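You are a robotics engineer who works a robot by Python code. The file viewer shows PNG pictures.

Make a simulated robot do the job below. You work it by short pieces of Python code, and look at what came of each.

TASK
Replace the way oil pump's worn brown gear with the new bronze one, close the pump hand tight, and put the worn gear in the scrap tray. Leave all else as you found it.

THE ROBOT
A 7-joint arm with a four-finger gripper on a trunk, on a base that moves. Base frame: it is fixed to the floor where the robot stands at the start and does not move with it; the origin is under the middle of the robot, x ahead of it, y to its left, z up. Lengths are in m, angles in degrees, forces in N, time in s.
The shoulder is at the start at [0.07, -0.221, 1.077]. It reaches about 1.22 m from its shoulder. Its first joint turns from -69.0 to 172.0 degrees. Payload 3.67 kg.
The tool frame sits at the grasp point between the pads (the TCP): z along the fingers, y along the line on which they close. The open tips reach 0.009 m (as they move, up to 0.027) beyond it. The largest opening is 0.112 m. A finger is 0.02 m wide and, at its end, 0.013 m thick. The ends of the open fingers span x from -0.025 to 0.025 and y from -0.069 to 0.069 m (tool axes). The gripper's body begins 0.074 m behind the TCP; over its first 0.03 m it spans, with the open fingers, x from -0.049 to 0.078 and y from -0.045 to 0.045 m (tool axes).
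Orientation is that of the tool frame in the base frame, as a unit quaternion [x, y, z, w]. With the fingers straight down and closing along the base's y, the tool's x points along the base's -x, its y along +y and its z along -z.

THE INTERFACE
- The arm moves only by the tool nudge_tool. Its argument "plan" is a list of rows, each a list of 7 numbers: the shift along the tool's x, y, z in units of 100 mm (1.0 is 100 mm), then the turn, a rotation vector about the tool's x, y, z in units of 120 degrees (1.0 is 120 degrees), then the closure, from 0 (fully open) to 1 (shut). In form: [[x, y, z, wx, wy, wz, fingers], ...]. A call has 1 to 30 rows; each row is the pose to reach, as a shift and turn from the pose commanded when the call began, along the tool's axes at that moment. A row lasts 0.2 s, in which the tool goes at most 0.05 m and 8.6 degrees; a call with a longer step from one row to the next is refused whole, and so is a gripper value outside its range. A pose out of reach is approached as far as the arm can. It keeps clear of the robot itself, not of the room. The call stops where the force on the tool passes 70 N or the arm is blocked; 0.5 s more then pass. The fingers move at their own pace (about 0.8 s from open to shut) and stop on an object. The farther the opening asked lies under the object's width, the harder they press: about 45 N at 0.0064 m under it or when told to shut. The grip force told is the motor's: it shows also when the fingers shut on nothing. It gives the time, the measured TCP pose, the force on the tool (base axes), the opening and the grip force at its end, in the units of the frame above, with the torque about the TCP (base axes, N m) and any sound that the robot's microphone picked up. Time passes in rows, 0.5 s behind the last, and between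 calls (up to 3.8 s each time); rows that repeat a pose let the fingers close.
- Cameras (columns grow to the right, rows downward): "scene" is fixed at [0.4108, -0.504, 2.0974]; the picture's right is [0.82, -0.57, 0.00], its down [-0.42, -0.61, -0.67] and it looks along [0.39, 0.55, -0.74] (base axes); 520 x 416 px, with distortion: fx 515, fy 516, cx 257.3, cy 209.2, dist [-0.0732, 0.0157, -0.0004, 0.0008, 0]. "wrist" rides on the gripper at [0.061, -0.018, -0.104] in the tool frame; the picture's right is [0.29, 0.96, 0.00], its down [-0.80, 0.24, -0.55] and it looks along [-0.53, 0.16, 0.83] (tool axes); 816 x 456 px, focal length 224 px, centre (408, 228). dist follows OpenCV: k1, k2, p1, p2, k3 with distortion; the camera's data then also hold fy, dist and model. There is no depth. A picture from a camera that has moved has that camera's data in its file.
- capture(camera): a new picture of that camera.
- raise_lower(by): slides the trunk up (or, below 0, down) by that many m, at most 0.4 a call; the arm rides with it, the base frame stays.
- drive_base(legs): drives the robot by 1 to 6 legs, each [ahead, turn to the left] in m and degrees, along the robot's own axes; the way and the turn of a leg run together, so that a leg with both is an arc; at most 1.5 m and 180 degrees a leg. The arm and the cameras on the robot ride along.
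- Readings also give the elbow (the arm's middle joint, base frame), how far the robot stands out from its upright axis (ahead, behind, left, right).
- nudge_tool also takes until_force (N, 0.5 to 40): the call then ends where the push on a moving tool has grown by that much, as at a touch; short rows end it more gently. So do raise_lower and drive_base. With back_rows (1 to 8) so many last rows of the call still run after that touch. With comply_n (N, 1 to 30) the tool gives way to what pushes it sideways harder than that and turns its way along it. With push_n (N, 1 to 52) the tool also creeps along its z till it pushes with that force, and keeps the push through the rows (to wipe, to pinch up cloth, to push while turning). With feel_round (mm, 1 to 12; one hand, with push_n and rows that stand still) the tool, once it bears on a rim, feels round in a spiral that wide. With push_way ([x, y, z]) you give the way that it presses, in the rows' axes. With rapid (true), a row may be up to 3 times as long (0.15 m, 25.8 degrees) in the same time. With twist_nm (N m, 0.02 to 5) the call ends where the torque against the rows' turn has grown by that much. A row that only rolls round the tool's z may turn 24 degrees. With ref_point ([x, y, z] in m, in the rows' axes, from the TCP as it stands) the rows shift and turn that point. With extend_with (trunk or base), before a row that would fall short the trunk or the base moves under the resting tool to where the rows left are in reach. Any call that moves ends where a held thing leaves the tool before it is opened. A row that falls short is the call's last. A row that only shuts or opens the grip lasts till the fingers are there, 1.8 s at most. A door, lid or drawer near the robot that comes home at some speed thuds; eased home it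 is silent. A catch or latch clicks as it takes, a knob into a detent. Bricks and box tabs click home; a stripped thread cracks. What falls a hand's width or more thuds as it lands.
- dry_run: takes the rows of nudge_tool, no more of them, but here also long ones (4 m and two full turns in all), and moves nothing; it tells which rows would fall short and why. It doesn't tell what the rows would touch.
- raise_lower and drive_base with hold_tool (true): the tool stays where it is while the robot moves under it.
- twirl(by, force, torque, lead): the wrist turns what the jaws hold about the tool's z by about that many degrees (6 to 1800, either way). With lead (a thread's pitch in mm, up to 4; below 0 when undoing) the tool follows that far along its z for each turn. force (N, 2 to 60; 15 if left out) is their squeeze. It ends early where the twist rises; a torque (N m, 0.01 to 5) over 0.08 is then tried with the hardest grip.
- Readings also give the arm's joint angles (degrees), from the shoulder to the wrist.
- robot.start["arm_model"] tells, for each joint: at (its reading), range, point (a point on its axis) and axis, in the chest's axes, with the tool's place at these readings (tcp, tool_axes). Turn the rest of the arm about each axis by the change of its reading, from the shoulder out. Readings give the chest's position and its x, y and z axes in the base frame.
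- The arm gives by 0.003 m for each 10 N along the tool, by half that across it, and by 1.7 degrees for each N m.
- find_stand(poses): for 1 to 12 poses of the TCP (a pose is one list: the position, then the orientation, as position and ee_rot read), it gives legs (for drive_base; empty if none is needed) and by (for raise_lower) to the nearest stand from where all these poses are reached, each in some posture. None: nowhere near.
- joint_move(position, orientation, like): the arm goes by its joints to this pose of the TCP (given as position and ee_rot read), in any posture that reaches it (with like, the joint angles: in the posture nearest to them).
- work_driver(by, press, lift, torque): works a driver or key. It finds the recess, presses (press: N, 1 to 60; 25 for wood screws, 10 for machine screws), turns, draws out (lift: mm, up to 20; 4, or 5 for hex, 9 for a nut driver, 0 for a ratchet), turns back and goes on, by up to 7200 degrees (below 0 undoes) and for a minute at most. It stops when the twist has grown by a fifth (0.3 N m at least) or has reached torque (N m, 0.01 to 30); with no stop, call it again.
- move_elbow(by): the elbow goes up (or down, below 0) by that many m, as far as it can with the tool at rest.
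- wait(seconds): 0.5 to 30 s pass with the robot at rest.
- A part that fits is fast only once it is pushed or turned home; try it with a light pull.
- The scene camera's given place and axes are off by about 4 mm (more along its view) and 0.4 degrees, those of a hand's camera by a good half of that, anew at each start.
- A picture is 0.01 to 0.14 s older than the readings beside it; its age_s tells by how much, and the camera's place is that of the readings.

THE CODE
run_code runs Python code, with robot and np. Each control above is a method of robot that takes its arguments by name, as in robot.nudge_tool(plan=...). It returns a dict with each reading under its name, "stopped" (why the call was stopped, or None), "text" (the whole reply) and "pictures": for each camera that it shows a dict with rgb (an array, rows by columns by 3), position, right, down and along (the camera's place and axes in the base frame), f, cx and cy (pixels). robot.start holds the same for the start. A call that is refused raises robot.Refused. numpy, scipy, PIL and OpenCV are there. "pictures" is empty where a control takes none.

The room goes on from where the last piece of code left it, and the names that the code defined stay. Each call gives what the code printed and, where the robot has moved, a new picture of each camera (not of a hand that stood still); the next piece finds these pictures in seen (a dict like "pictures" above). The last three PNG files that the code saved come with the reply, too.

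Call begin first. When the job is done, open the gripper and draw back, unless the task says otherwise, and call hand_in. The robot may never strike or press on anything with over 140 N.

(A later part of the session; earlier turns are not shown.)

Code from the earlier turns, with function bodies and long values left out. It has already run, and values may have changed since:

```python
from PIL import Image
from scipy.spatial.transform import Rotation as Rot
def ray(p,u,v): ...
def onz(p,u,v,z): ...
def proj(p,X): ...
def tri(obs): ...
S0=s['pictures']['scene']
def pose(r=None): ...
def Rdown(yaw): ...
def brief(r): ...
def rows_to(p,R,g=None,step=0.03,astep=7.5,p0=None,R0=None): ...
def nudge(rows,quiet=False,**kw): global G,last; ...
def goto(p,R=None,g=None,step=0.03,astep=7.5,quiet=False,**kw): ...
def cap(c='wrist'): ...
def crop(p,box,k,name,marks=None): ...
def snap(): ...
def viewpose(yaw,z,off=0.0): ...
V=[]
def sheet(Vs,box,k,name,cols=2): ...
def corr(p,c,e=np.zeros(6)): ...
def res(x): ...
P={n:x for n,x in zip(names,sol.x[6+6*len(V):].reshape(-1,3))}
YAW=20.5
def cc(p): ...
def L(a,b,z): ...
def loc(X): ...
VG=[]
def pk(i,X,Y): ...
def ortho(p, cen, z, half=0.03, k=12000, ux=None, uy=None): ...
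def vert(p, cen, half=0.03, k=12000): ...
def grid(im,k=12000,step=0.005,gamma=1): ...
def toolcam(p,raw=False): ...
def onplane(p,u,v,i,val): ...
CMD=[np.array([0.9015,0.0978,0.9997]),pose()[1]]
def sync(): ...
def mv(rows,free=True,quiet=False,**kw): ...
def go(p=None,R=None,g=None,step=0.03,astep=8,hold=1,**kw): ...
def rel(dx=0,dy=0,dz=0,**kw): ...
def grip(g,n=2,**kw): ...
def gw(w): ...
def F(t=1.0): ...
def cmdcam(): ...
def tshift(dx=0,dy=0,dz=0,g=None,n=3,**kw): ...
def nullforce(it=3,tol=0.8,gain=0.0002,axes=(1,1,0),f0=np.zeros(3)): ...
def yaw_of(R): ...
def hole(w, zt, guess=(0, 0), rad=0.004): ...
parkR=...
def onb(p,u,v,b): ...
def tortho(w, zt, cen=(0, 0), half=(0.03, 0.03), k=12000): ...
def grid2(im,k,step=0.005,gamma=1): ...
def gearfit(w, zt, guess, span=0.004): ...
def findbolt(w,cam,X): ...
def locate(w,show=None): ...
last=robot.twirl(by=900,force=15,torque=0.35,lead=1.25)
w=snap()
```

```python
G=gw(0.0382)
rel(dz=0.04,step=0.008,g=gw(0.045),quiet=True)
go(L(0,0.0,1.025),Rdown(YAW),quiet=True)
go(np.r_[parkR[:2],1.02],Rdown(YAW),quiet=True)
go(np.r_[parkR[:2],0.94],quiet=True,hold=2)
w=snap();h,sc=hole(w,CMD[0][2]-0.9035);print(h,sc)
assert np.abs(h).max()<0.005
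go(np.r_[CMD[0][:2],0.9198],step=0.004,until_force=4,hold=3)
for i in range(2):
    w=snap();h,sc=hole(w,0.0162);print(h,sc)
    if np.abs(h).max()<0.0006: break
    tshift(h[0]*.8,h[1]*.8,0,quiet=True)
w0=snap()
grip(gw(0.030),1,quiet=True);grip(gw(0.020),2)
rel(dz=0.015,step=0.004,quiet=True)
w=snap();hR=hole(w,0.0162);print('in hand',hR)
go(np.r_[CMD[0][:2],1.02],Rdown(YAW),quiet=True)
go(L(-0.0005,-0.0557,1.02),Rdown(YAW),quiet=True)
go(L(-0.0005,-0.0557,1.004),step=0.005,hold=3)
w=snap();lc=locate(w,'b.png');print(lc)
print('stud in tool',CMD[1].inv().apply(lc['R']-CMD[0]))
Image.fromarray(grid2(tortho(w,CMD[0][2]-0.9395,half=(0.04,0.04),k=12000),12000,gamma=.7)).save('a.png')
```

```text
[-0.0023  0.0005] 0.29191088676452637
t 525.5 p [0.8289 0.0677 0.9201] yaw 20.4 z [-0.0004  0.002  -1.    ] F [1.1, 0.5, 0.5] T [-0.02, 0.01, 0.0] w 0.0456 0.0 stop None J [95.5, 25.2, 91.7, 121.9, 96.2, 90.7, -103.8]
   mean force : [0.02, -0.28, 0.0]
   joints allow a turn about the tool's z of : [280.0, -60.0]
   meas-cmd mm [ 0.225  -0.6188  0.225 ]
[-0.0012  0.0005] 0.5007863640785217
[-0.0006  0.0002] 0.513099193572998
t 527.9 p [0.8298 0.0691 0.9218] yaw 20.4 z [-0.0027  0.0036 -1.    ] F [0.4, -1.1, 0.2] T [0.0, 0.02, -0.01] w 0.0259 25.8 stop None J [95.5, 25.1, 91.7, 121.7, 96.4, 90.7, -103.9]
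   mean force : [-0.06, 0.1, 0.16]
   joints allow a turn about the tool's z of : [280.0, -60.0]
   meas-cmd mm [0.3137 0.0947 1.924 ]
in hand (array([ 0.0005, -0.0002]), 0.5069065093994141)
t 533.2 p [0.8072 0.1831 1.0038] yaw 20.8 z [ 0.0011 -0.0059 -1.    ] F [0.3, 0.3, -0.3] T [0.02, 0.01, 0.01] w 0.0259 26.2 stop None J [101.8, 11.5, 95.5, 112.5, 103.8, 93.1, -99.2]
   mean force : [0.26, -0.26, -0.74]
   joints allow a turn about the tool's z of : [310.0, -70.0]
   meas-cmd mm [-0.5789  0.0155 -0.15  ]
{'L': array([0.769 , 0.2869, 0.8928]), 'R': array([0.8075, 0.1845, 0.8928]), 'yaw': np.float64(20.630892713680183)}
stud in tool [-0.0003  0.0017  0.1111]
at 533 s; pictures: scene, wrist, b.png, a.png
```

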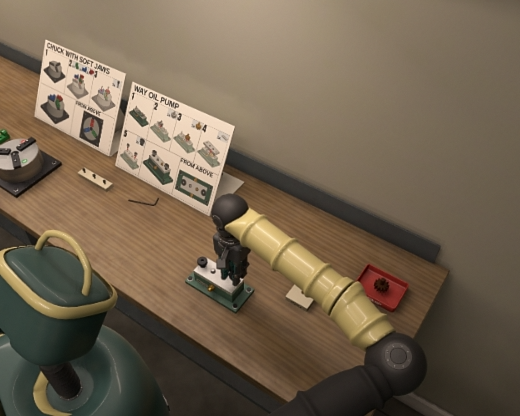

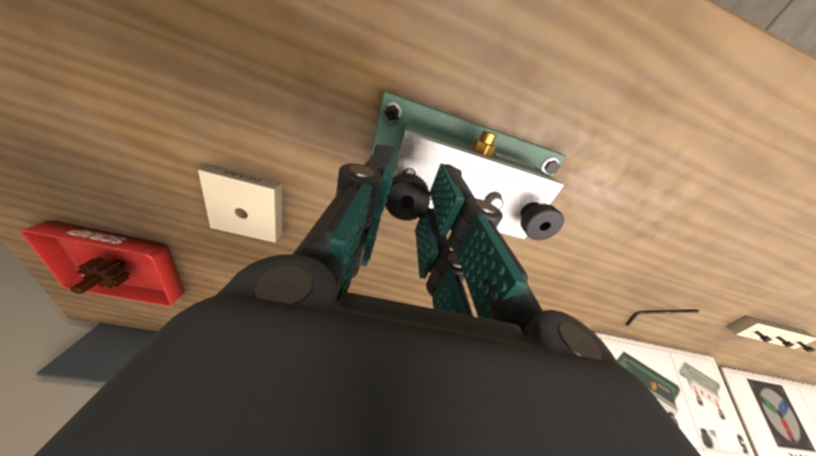

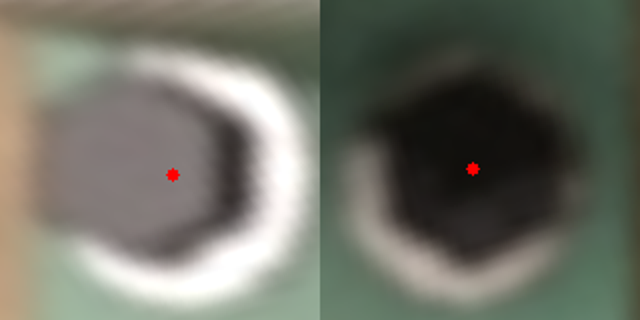

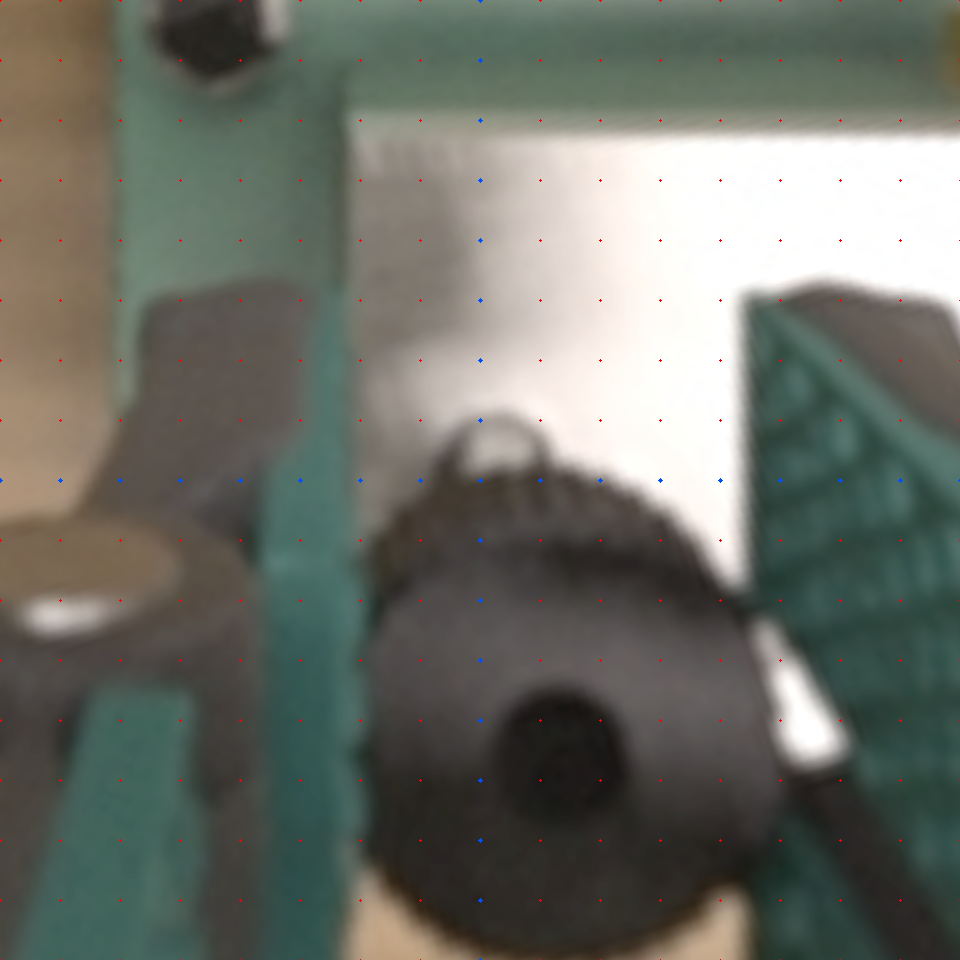

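```python
tshift(0.0,0.0015,0,quiet=True)
r=go(np.r_[CMD[0][:2],0.980],step=0.001,until_force=3,free=False);F(1)
w=snap();print(hole(w,0.0162));crop(w,(338,120,498,280),5,'a.png')
```

```text
t 537.9 p [0.808  0.1833 0.9877] yaw 20.8 z [ 0.0011 -0.0059 -1.    ] F [-1.1, 0.2, -0.7] T [0.04, 0.03, -0.01] w 0.0259 26.3 stop stopped in row 17: the force on the tool changed by as much as was asked; the commanded pose now lies on the row's line, as far along as the tool got J [100.7, 11.3, 94.8, 112.8, 102.4, 92.6, -98.9]
   joints allow a turn about the tool's z of : [310.0, -70.0]
   stopped in row 17 : the force on the tool changed by as much as was asked; the commanded pose now lies on the row's line, as far along as the tool got
   meas-cmd mm [0. 0. 0.]
F base [-1.22  0.25 -0.82] tool [1.05 0.67 0.82] T [-0.02, 0.06, -0.03] p [0.808, 0.1833, 0.9877] w 0.0259
(array([ 0.0004, -0.0003]), 0.7992216348648071)
at 539 s; pictures: scene, wrist, a.png
```

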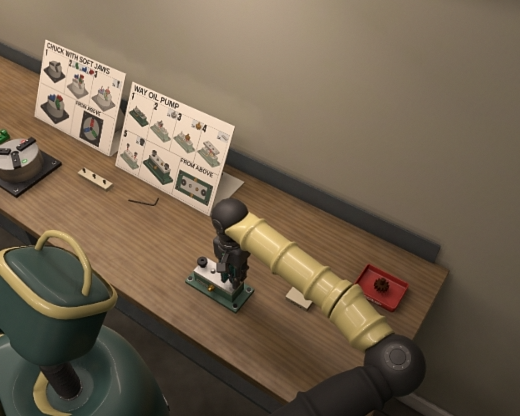

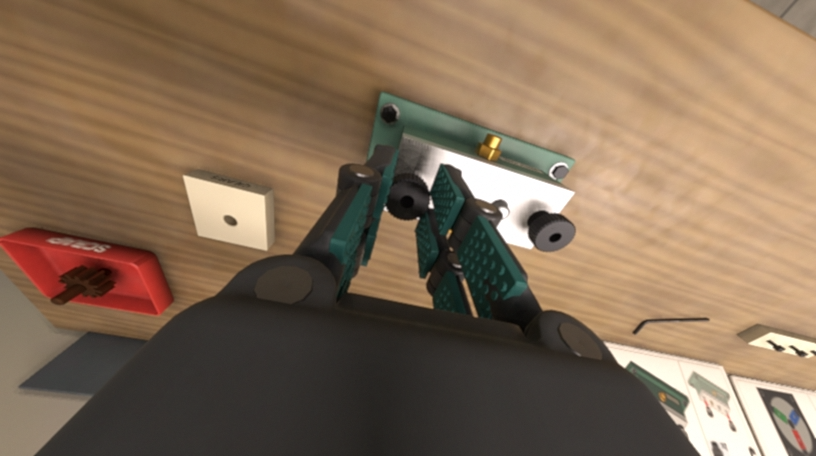

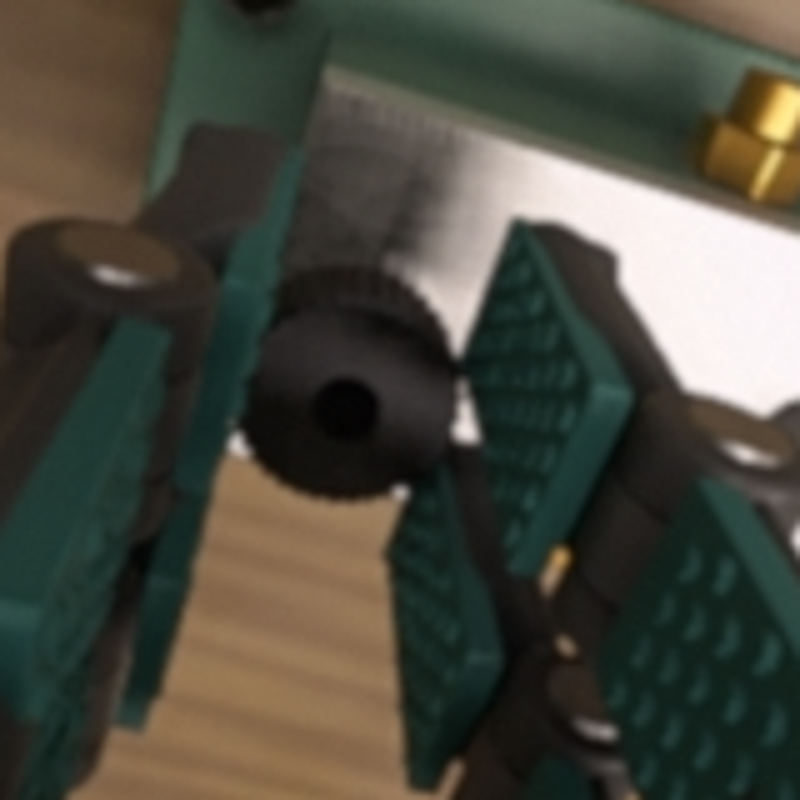

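```python
r=go(np.r_[CMD[0][:2],0.981],step=0.0007,until_force=5,free=False);F(0.5)
assert r['stopped']
tshift(0.0,0,0.0005,quiet=True);F(0.5)
last=robot.twirl(by=720,force=15,lead=1.25);print(last['text']);sync()
w=snap();print(hole(w,0.0162));crop(w,(338,120,498,280),5,'a.png')
```

```text
t 540.9 p [0.8076 0.1837 0.9859] yaw 20.8 z [ 0.0011 -0.0059 -1.    ] F [-0.7, 0.7, 0.6] T [0.0, 0.05, 0.0] w 0.0259 26.1 stop stopped in row 8: the force on the tool changed by as much as was asked; the commanded pose now lies on the row's line, as far along as the tool got J [100.5, 11.3, 94.6, 113.0, 102.2, 92.4, -98.8]
   joints allow a turn about the tool's z of : [310.0, -70.0]
   stopped in row 8 : the force on the tool changed by as much as was asked; the commanded pose now lies on the row's line, as far along as the tool got
   meas-cmd mm [0. 0. 0.]
F base [-0.34 -1.96  0.67] tool [ 1.02 -1.71 -0.66] T [-0.03, 0.07, -0.01] p [0.8076, 0.1838, 0.9859] w 0.0259
F base [-2.1  -2.96  2.99] tool [ 3.02 -2.04 -2.97] T [-0.08, 0.04, -0.01] p [0.8076, 0.1838, 0.9859] w 0.0259
clock: 577.9
position: [0.8072, 0.184, 0.983]
ee_rot: [0.984, 0.178, 0.0, 0.003]
force: [0.2, 0.8, -0.2]
mean force: [0.28, -0.15, -0.47]
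wrist_torque: [0.01, 0.0, 0.01]
grip_width: 0.0384
grip_force: 0.1
joint angles: [126.1, 7.9, 70.6, 113.0, 120.3, 66.6, 71.6]
elbow: [0.7929, -0.26, 1.3791]
trunk travel left (down, up): [-0.533, 0.307]
robot x, y, heading: [0.2931, -0.0017, -0.3]
stands out: [0.597, 0.28, 0.3, 0.344]
chest position: [0.2948, -0.0019, 1.0852]
chest axes: [[1.0, -0.0042, -0.0002], [0.0042, 1.0, 0.0002], [0.0002, -0.0002, 1.0]]
fingers rolled: 720.0
strokes: 5
(array([ 0.0016, -0.0001]), 1.0687886476516724)
at 578 s; pictures: scene, wrist, a.png
```

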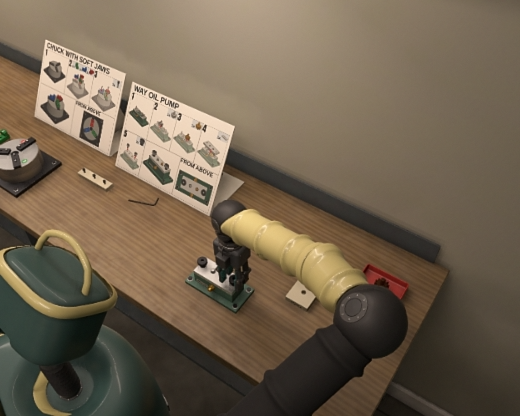

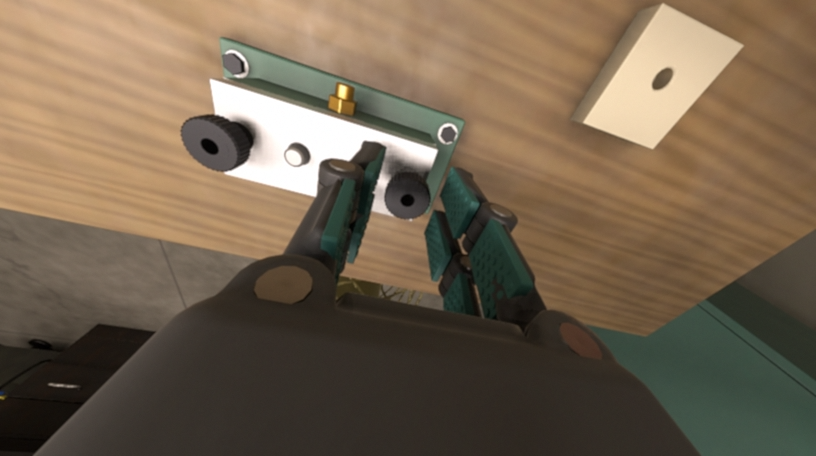

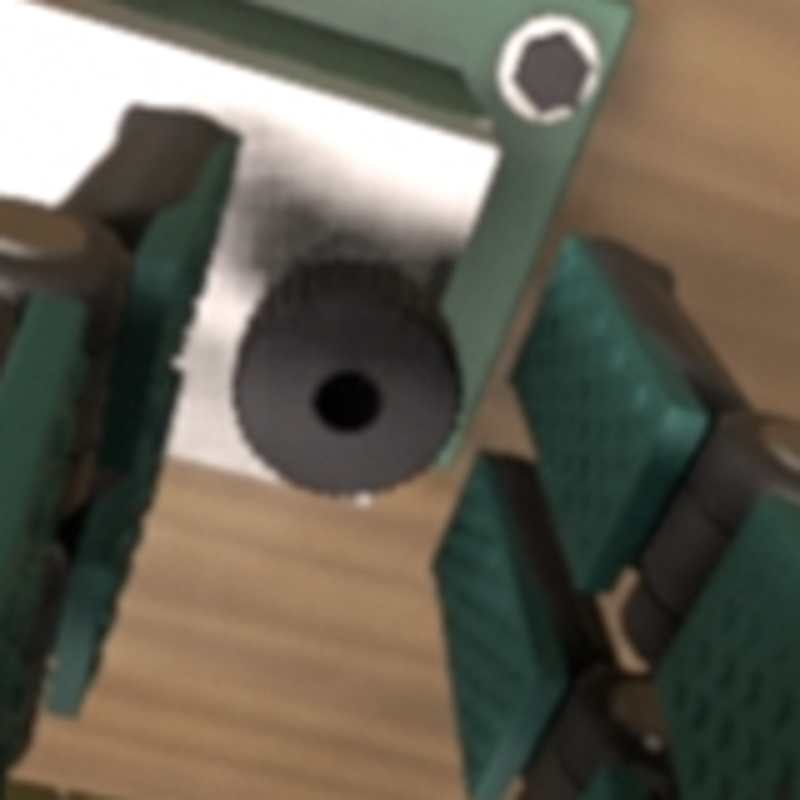

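```python
G=gw(0.0384)
rel(dz=-0.002,free=False,quiet=True)
w=snap();print(hole(w,0.0162))
last=robot.twirl(by=900,force=15,torque=0.35,lead=1.25);print(last['text']);sync()
w=snap();print(hole(w,0.0162));crop(w,(338,120,498,280),5,'a.png')
```

```text
(array([0.0008, 0.0011]), 1.0291063785552979)
clock: 610.2
position: [0.8078, 0.1839, 0.981]
ee_rot: [0.979, 0.201, -0.004, 0.006]
force: [0.3, 0.5, 0.9]
mean force: [-0.26, 0.12, -0.16]
wrist_torque: [-0.02, -0.02, -0.01]
grip_width: 0.0384
grip_force: 0.1
joint angles: [125.9, 7.6, 70.4, 112.8, 120.5, 66.7, 68.6]
elbow: [0.7918, -0.2589, 1.3812]
trunk travel left (down, up): [-0.534, 0.306]
robot x, y, heading: [0.2931, -0.0017, -0.3]
stands out: [0.598, 0.28, 0.3, 0.342]
chest position: [0.2947, -0.0018, 1.0852]
chest axes: [[1.0, -0.0043, -0.0002], [0.0043, 1.0, 0.0002], [0.0002, -0.0002, 1.0]]
fingers rolled: 395.0
strokes: 5
stopped: the twist at the wrist rose to the torque asked for
(array([ 0.0002, -0.0001]), 1.0898593664169312)
at 610 s; pictures: scene, wrist, a.png
```

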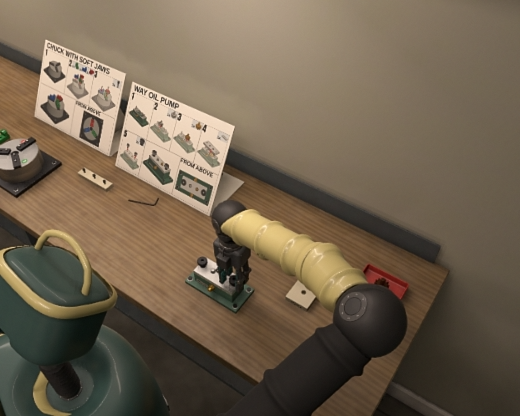

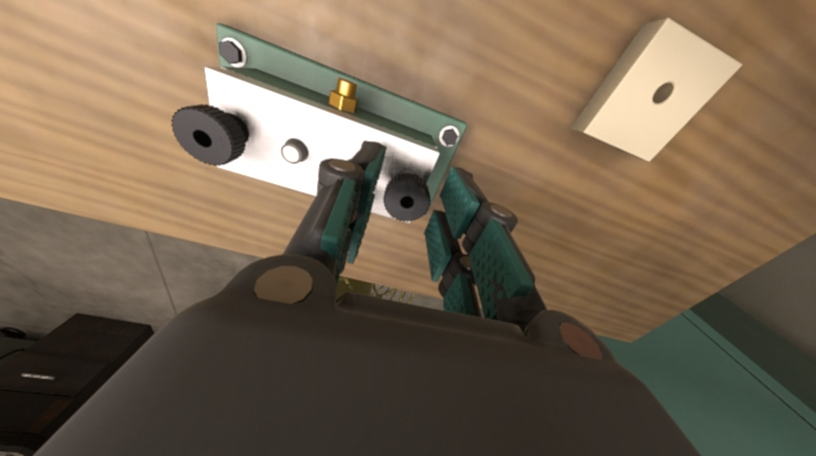

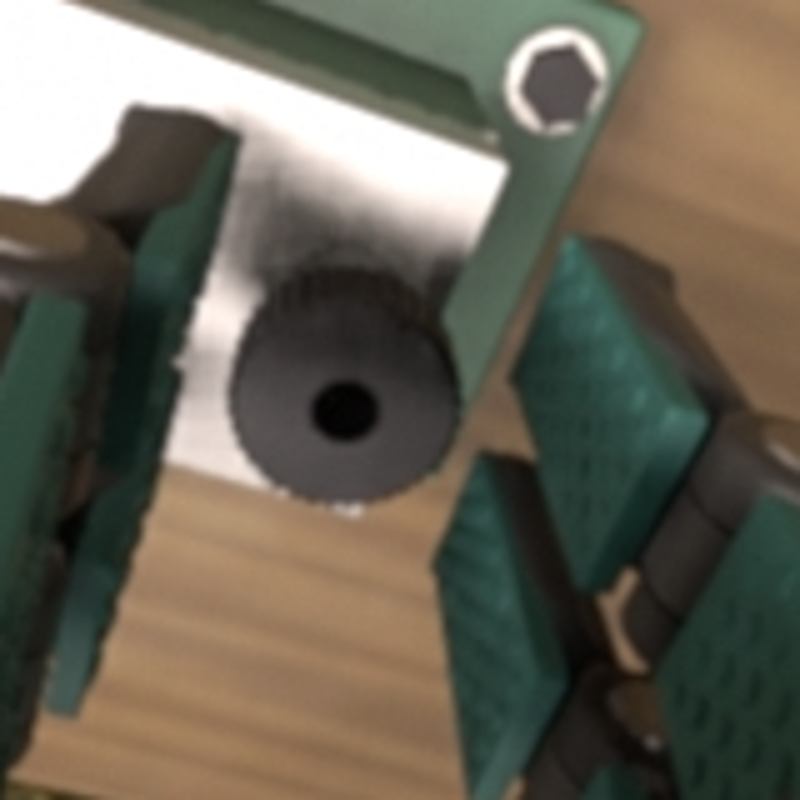

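```python
def snug(limit=0.5,nmax=14,stepdeg=0.7):
    grip(gw(0.028),1,quiet=True);grip(1.0,2)
    for i in range(nmax):
        r=mv([[0,0,0,0,0,stepdeg/120,1.0]],free=False,quiet=True)
        print(i,'Tz',r['wrist_torque'][2],'F',r['force'],'w',r['grip_width'],'J7',r['joint angles'][6],r['stopped'],[ (k,r[k]) for k in r if 'sound' in k])
        if abs(r['wrist_torque'][2])>=limit or r['stopped']: break
    F(1)
    grip(gw(0.030),1,quiet=True);grip(gw(0.042),1,quiet=True)
G=gw(0.0384)
snug()
```

```text
t 611.6 p [0.8075 0.184  0.9799] yaw -156.8 z [-0.0054 -0.0134 -0.9999] F [1.2, -0.9, 0.1] T [-0.06, -0.03, -0.03] w 0.0254 44.9 stop None J [125.9, 7.6, 70.4, 112.8, 120.5, 66.6, 68.8]
   mean force : [0.1, -0.46, -0.02]
   joints allow a turn about the tool's z of : [130.0, -250.0]
   meas-cmd mm [-0.3  0.1 -1.1]
0 Tz 0.14 F [-1.7, 1.0, -2.6] w 0.0247 J7 69.0 None []
1 Tz 0.23 F [-1.2, 0.4, -0.4] w 0.0247 J7 69.5 None []
2 Tz 0.3 F [-1.0, 1.4, -2.1] w 0.0247 J7 69.8 None []
3 Tz 0.33 F [-3.3, 0.4, -1.9] w 0.0247 J7 70.8 None []
4 Tz 0.44 F [-1.5, 1.4, -0.4] w 0.0247 J7 71.0 None []
5 Tz 0.42 F [-0.4, -0.2, -0.7] w 0.0247 J7 71.7 None []
6 Tz 0.4 F [-1.3, 1.4, 0.0] w 0.0247 J7 72.3 None []
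7 Tz 0.4 F [-0.4, 0.1, 0.7] w 0.0247 J7 73.0 None []
8 Tz 0.41 F [-2.1, 1.0, 0.3] w 0.0257 J7 73.5 None []
9 Tz 0.39 F [-0.8, -0.3, -0.7] w 0.0257 J7 74.2 None []
10 Tz 0.41 F [-1.9, 0.2, -0.3] w 0.0257 J7 75.0 None []
11 Tz 0.41 F [-1.1, 0.0, -0.4] w 0.0257 J7 75.2 None []
12 Tz 0.38 F [-1.4, 1.0, -0.4] w 0.0257 J7 75.9 None []
13 Tz 0.45 F [-1.1, 0.1, -0.3] w 0.0257 J7 76.5 None []
F base [-1.36  0.2  -0.08] tool [-1.28 -0.51  0.08] T [0.0, -0.02, 0.27] p [0.8074, 0.1838, 0.9796] w 0.0257
at 621 s; pictures: scene, wrist
```

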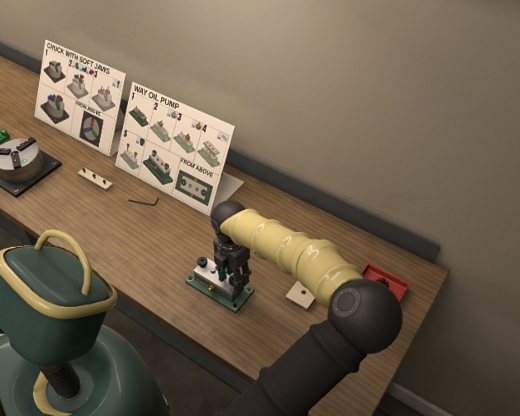

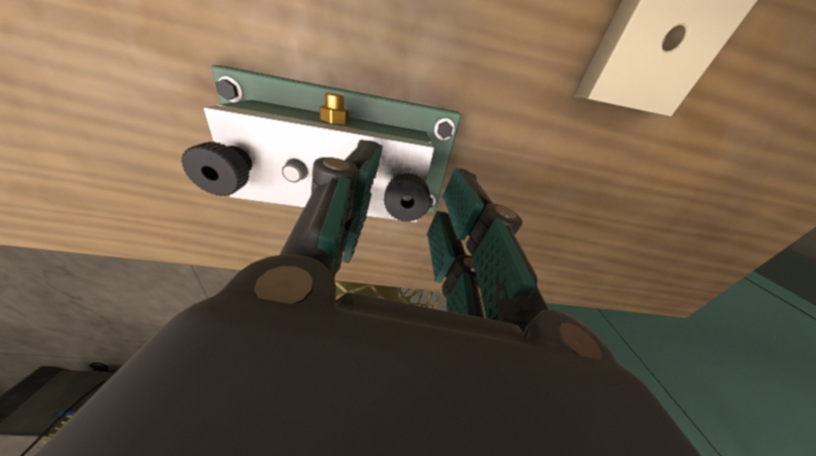

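```python
rel(dz=0.035,step=0.008,quiet=True)
RB=Rdown(-159.5)
go(L(0,0.054,1.015),RB,quiet=True)
go(np.r_[0.7699,0.2859,0.9795],RB,step=0.004,until_force=4,hold=3)
for i in range(3):
    w=snap();h,sc=hole(w,0.0165);print(h,sc)
    if np.abs(h).max()<0.0007: break
    tshift(h[0]*.8,h[1]*.8,0,quiet=True)
snug()
```

```text
t 626.2 p [0.7704 0.2862 0.9787] yaw -159.6 z [ 0.  0. -1.] F [-0.3, -0.5, 0.7] T [0.01, 0.01, 0.0] w 0.0425 0.1 stop None J [126.4, -3.4, 73.1, 106.1, 123.2, 65.1, 75.7]
   mean force : [0.22, 0.15, -0.28]
   joints allow a turn about the tool's z of : [110.0, -260.0]
   meas-cmd mm [ 0.375  0.225 -0.6  ]
[-0.0017  0.0005] 0.8004149794578552
[-0.0006  0.0008] 1.1692554950714111
[0.0001 0.0001] 1.1524977684020996
t 629.0 p [0.7688 0.2836 0.9793] yaw -159.5 z [-0.0004  0.002  -1.    ] F [1.5, -0.9, 0.5] T [0.0, -0.04, 0.11] w 0.0256 45.1 stop None J [126.5, -3.3, 73.2, 106.3, 123.2, 65.0, 75.7]
   mean force : [0.88, -0.44, -0.07]
   joints allow a turn about the tool's z of : [110.0, -260.0]
   meas-cmd mm [ 0.2379 -0.8041 -0.    ]
0 Tz 0.24 F [-0.6, 0.0, 0.4] w 0.0256 J7 75.7 None []
1 Tz 0.42 F [-0.6, 0.8, 1.1] w 0.0256 J7 76.1 None []
2 Tz 0.44 F [1.7, -1.6, 3.8] w 0.0256 J7 76.9 None []
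3 Tz 0.42 F [3.7, 2.3, 4.4] w 0.0256 J7 77.7 None []
4 Tz 0.44 F [-1.4, 0.8, 3.0] w 0.0256 J7 77.9 None []
5 Tz 0.41 F [1.7, 4.1, 4.5] w 0.0256 J7 78.6 None []
6 Tz 0.43 F [0.2, 2.7, -0.3] w 0.0256 J7 79.3 None []
7 Tz 0.44 F [0.9, 2.2, 2.5] w 0.0256 J7 80.1 None []
8 Tz 0.44 F [-1.5, 1.0, -0.5] w 0.0256 J7 80.7 None []
9 Tz 0.43 F [-0.8, 0.7, 0.3] w 0.0256 J7 81.0 None []
10 Tz 0.41 F [0.0, 1.4, 0.5] w 0.0256 J7 81.7 None []
11 Tz 0.44 F [0.8, -0.2, 0.5] w 0.0256 J7 82.3 None []
12 Tz 0.42 F [1.8, -1.8, -0.4] w 0.0256 J7 83.0 None []
13 Tz 0.43 F [2.4, 2.9, -0.5] w 0.0256 J7 83.7 None []
F base [1.89 2.47 0.03] tool [ 2.31 -2.08 -0.03] T [-0.01, -0.01, 0.24] p [0.7687, 0.2837, 0.9793] w 0.0256
at 637 s; pictures: scene, wrist
```

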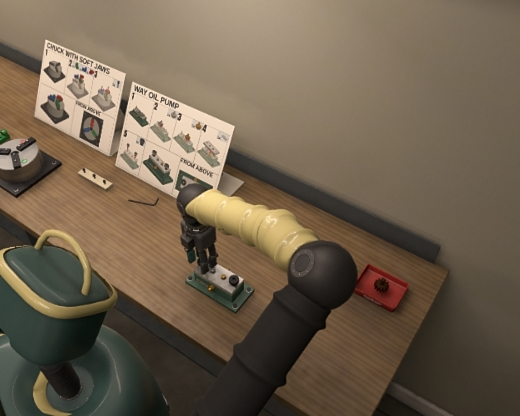

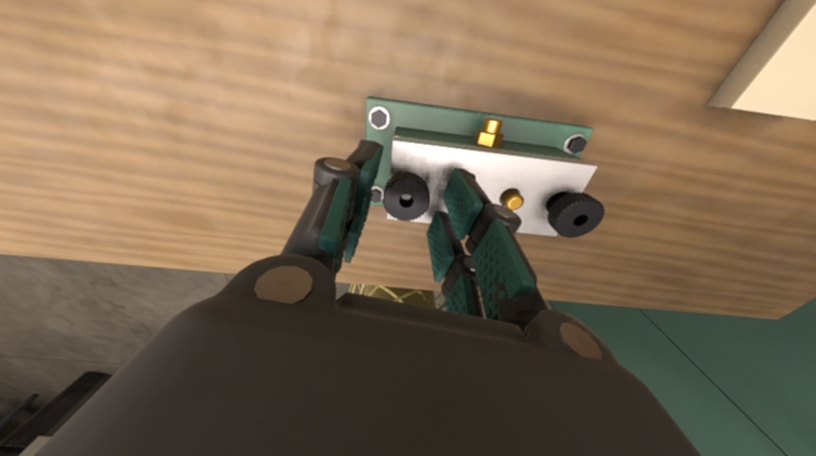

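```python
rel(dz=0.04,step=0.008,quiet=True)
go(L(0,0,1.025),Rdown(YAW),g=0.0,quiet=True)
go(L(0,0,1.0),Rdown(20),quiet=True,hold=3);wt=snap()
go(L(0,0,1.025),Rdown(YAW),quiet=True)
go(L(0.07,-0.2,1.025),quiet=True);go(L(0.07,-0.2,0.975),quiet=True,hold=3);wR=snap()
go(L(0.07,-0.2,1.03),quiet=True)
go(L(0.05,0.2,1.03),quiet=True);go(L(0.05,0.2,0.975),quiet=True,hold=3);wL=snap()
go(L(0.0,0.2,1.06),quiet=True)
a=grid(vert(cc(wR),np.r_[P['nR'][:2],0.945]),gamma=.6)
b=grid(vert(cc(wL),np.r_[P['nL'][:2],0.945]),gamma=.6)
c=grid(vert(cc(VG[2]),np.r_[P['nR'][:2],0.945]),gamma=.6)
Image.fromarray(np.hstack([a,b,c])).save('a.png')
sheet([V[0],wt],(258,40,558,260),3,'b.png',2)
Image.fromarray(np.vstack([wR['rgb'],wL['rgb']])).save('c.png')
```

```text
at 651 s; pictures: scene, wrist, b.png, c.png
```

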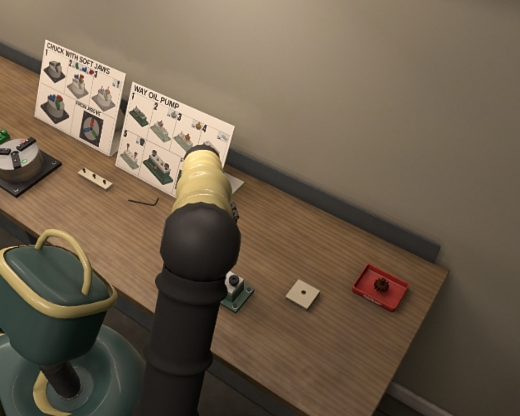

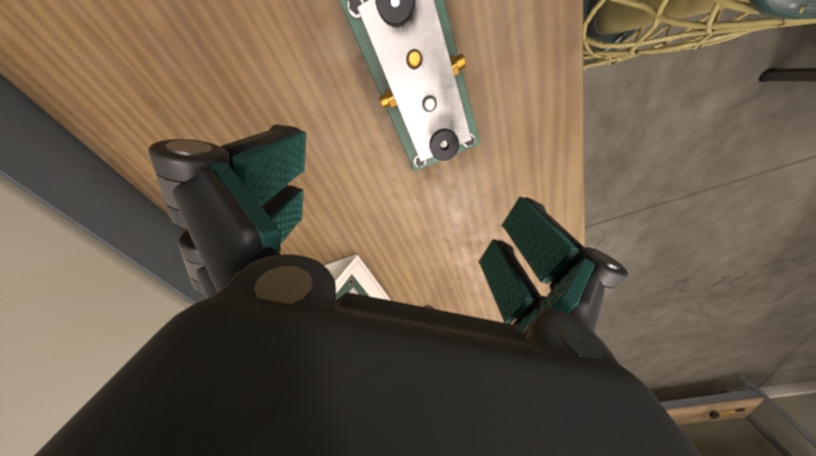

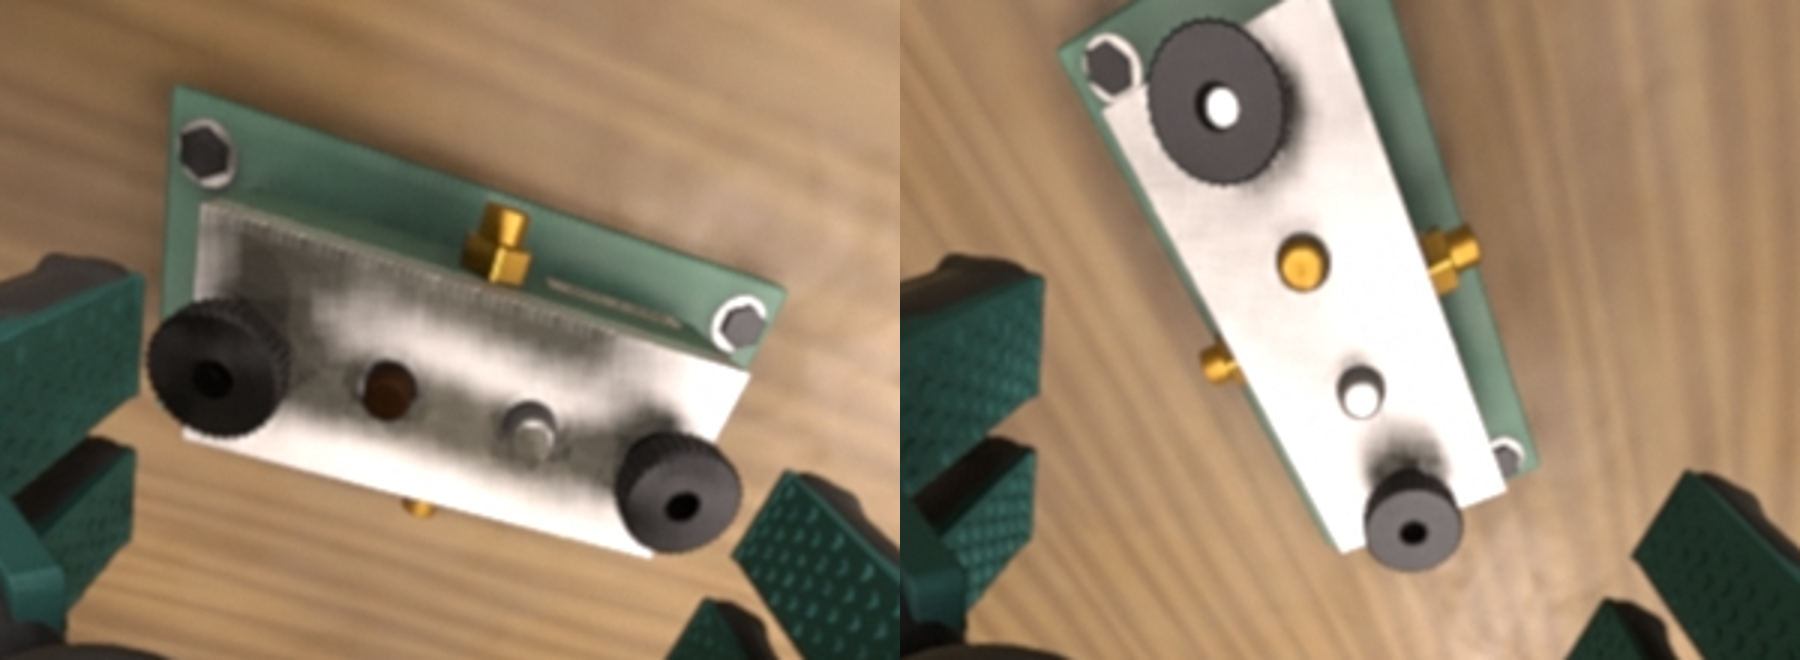

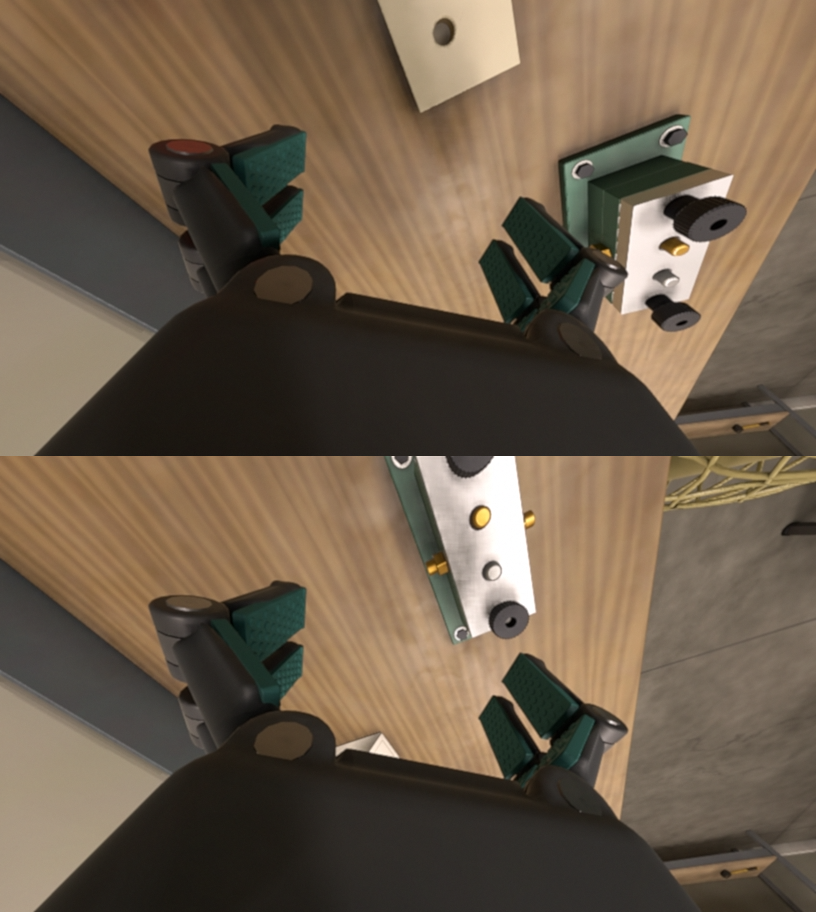

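```python
print(last['text'])
print(CMD[0],yaw_of(CMD[1]))
for x in (wt,wR,wL): print(x['tcp'],yaw_of(Rot.from_quat(x['q'])),Rot.from_quat(x['q']).as_matrix()[:,2])
```

```text
clock: 651.1
position: [0.8056, 0.2916, 1.0772]
ee_rot: [-0.573, 0.82, -0.001, 0.001]
force: [0.0, 0.5, 0.1]
wrist_torque: [-0.03, 0.03, 0.01]
grip_width: 0.112
grip_force: 0.0
joint angles: [154.3, -12.7, 54.4, 98.5, 163.4, 57.3, 173.1]
elbow: [0.6035, -0.0812, 1.5258]
out of reach, approached as far as the arm can: row 3 (row 3: joint 5, 7 at its end (1 is at the shoulder); short by 0.01 m and 1.0 degrees)
joints allow a turn about the tool's z of: [0.0, -360.0]
trunk travel left (down, up): [-0.534, 0.306]
robot x, y, heading: [0.2932, -0.0017, -0.3]
stands out: [0.589, 0.28, 0.361, 0.301]
chest position: [0.2962, -0.0006, 1.0862]
chest axes: [[1.0, -0.0043, -0.0006], [0.0043, 1.0, -0.0002], [0.0006, 0.0002, 1.0]]
[0.7406 0.39   1.0643] 63.141119897577546
[0.7852 0.2482 1.022 ] 69.63692381557604 [-0.0033 -0.0023 -1.    ]
[0.9923 0.1595 0.9733] 69.63692381557604 [-0.0033 -0.0023 -1.    ]
[0.8496 0.2841 1.031 ] 69.63692381557604 [-0.0033 -0.0023 -1.    ]
at 651 s; pictures: none, as the robot has not moved
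```

View /workdir/runs/start0/a.png

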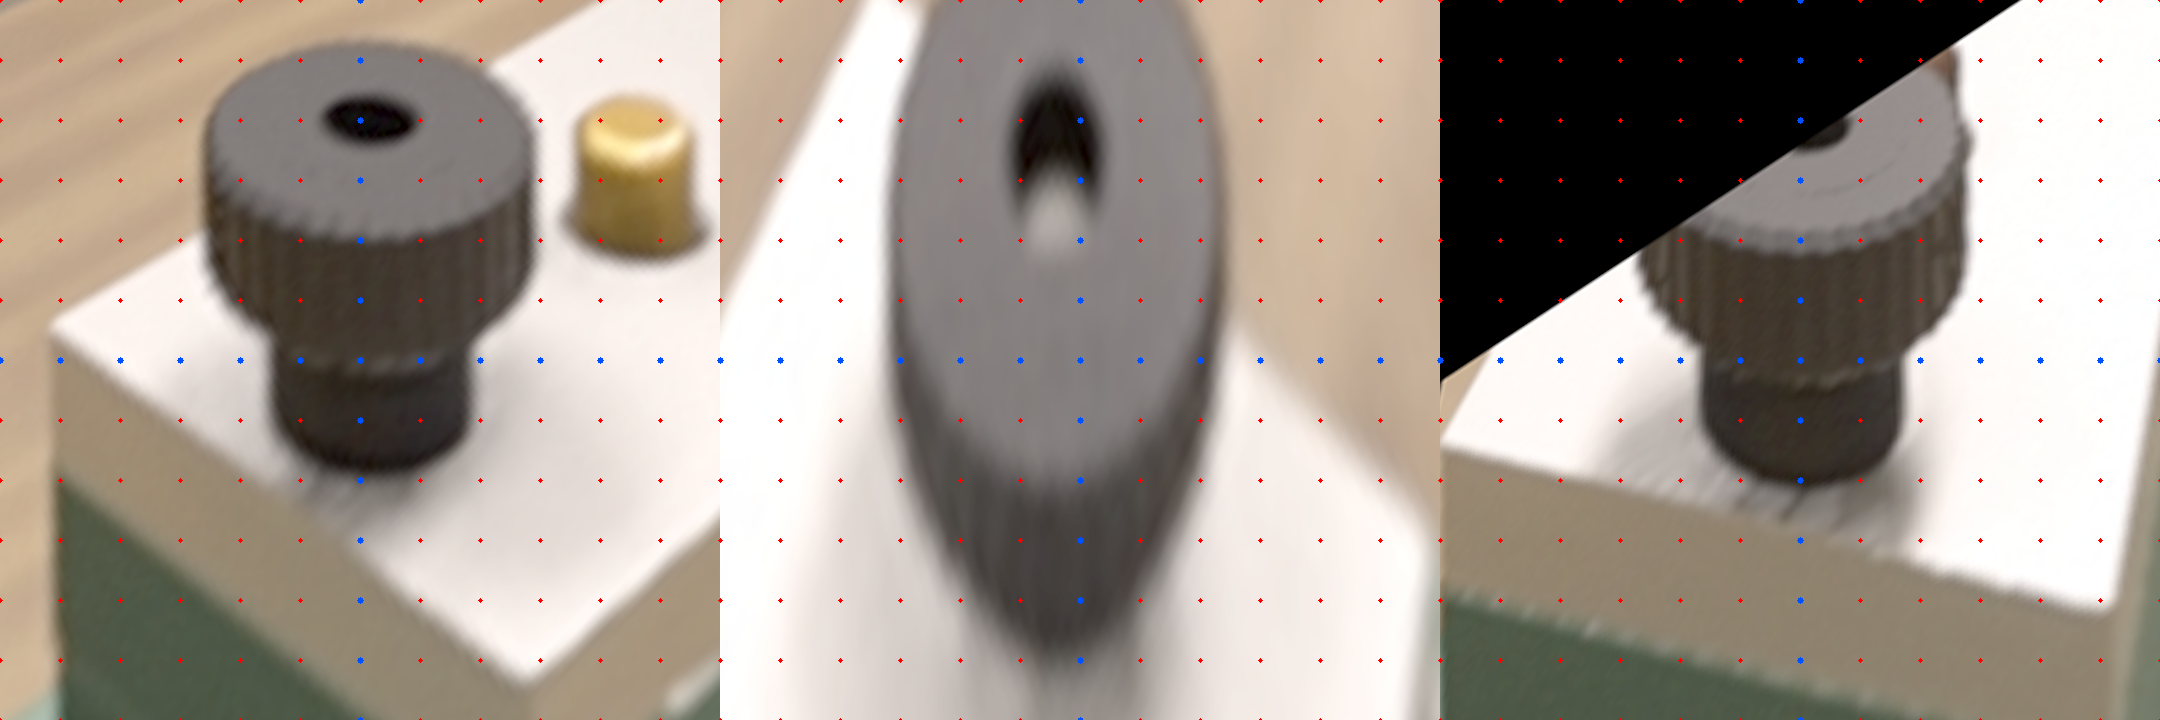

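```python
sync();G=0.0
def ok(r):
    assert not r['stopped'] and 'out of reach' not in r['text'], r['text']
for yw in (130,200,270,290.5,380.5):
    ok(go([0.80,0.24,1.08],Rdown(yw),quiet=True))
brief(last)
ok(go(L(0.02,0.20,1.05),Rdown(YAW),quiet=True))
ok(go(L(0.02,0.20,0.98),quiet=True,hold=3));brief(last);wL=snap()
ok(go(L(0.02,0.20,1.06),quiet=True))
b=grid(vert(cc(wL),np.r_[P['nL'][:2],0.945]),gamma=.6)
Image.fromarray(b).save('a.png');Image.fromarray(wL['rgb']).save('b.png')
```

```text
t 661.7 p [0.7997 0.2405 1.0809] yaw 20.9 z [-0.0043  0.0012 -1.    ] F [0.5, 0.3, 0.5] T [-0.02, -0.03, 0.01] w 0.112 0.0 stop None J [104.7, 4.5, 101.2, 104.5, 107.6, 97.8, -98.5]
   joints allow a turn about the tool's z of : [310.0, -70.0]
t 665.0 p [0.7372 0.4272 0.9792] yaw 20.7 z [-0.0043  0.0012 -1.    ] F [-0.3, 0.7, 0.8] T [-0.01, 0.04, -0.04] w 0.112 0.1 stop None J [102.3, -16.4, 93.8, 90.1, 102.0, 90.1, -93.9]
   mean force : [-0.07, 0.18, -0.5]
   joints allow a turn about the tool's z of : [250.0, -80.0]
at 666 s; pictures: scene, wrist, a.png, b.png
```

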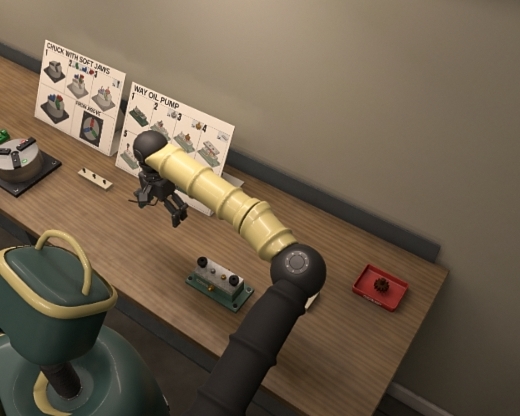

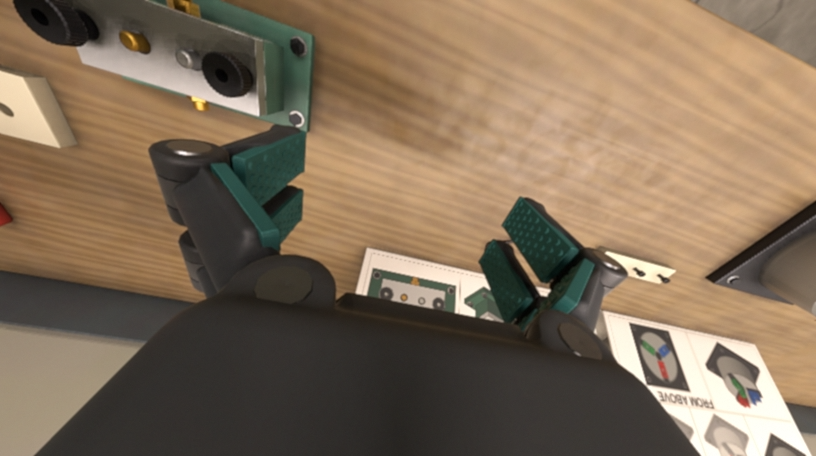

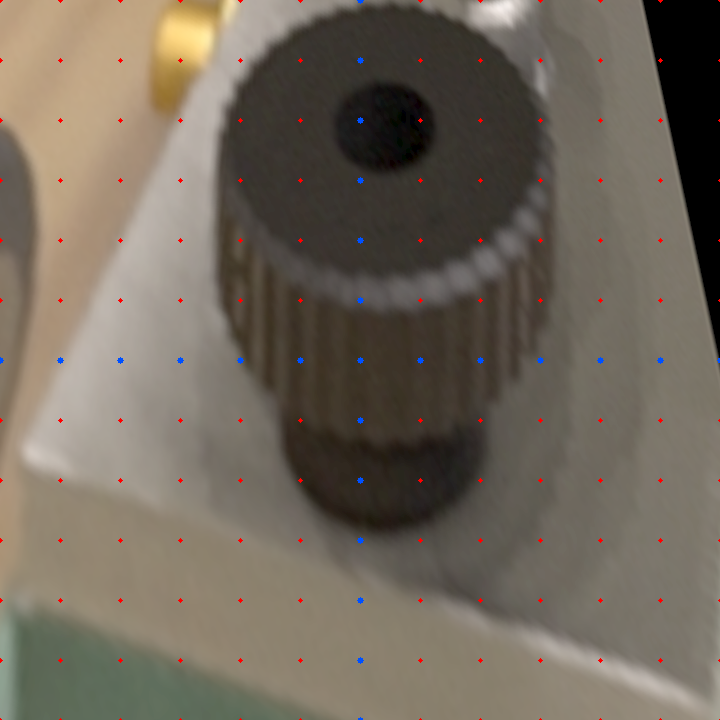

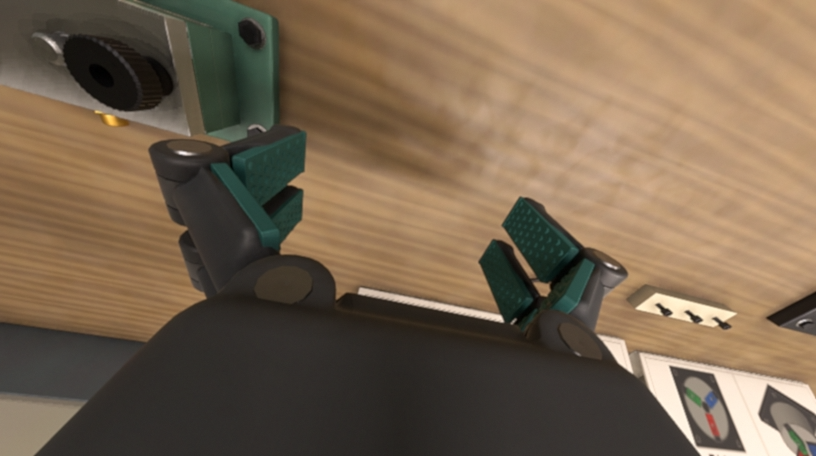

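```python
ok(go([0.78,0.27,1.12],Rdown(0),g=0.0,quiet=True))
last=robot.drive_base(legs=[[-0.28,0]]);brief(last)
sc=cap('scene')
Image.fromarray(np.vstack([np.array(Image.fromarray(p['rgb'][235:335,170:420]).resize((1500,600),Image.LANCZOS)) for p in (S0,sc)])).save('a.png')
Image.fromarray(np.hstack([np.array(Image.fromarray(p['rgb'][30:230,0:260]).resize((780,600),Image.LANCZOS)) for p in (S0,sc)])).save('b.png')
```

```text
t 670.2 p [0.5024 0.2685 1.1195] yaw -0.5 z [ 0.  0. -1.] F [0.3, 0.1, -0.1] T [0.01, 0.0, 0.0] w 0.112 0.0 stop None J [109.6, 1.4, 101.5, 101.5, 111.7, 97.2, -76.7]
at 670 s; pictures: scene, wrist, a.png, b.png
```

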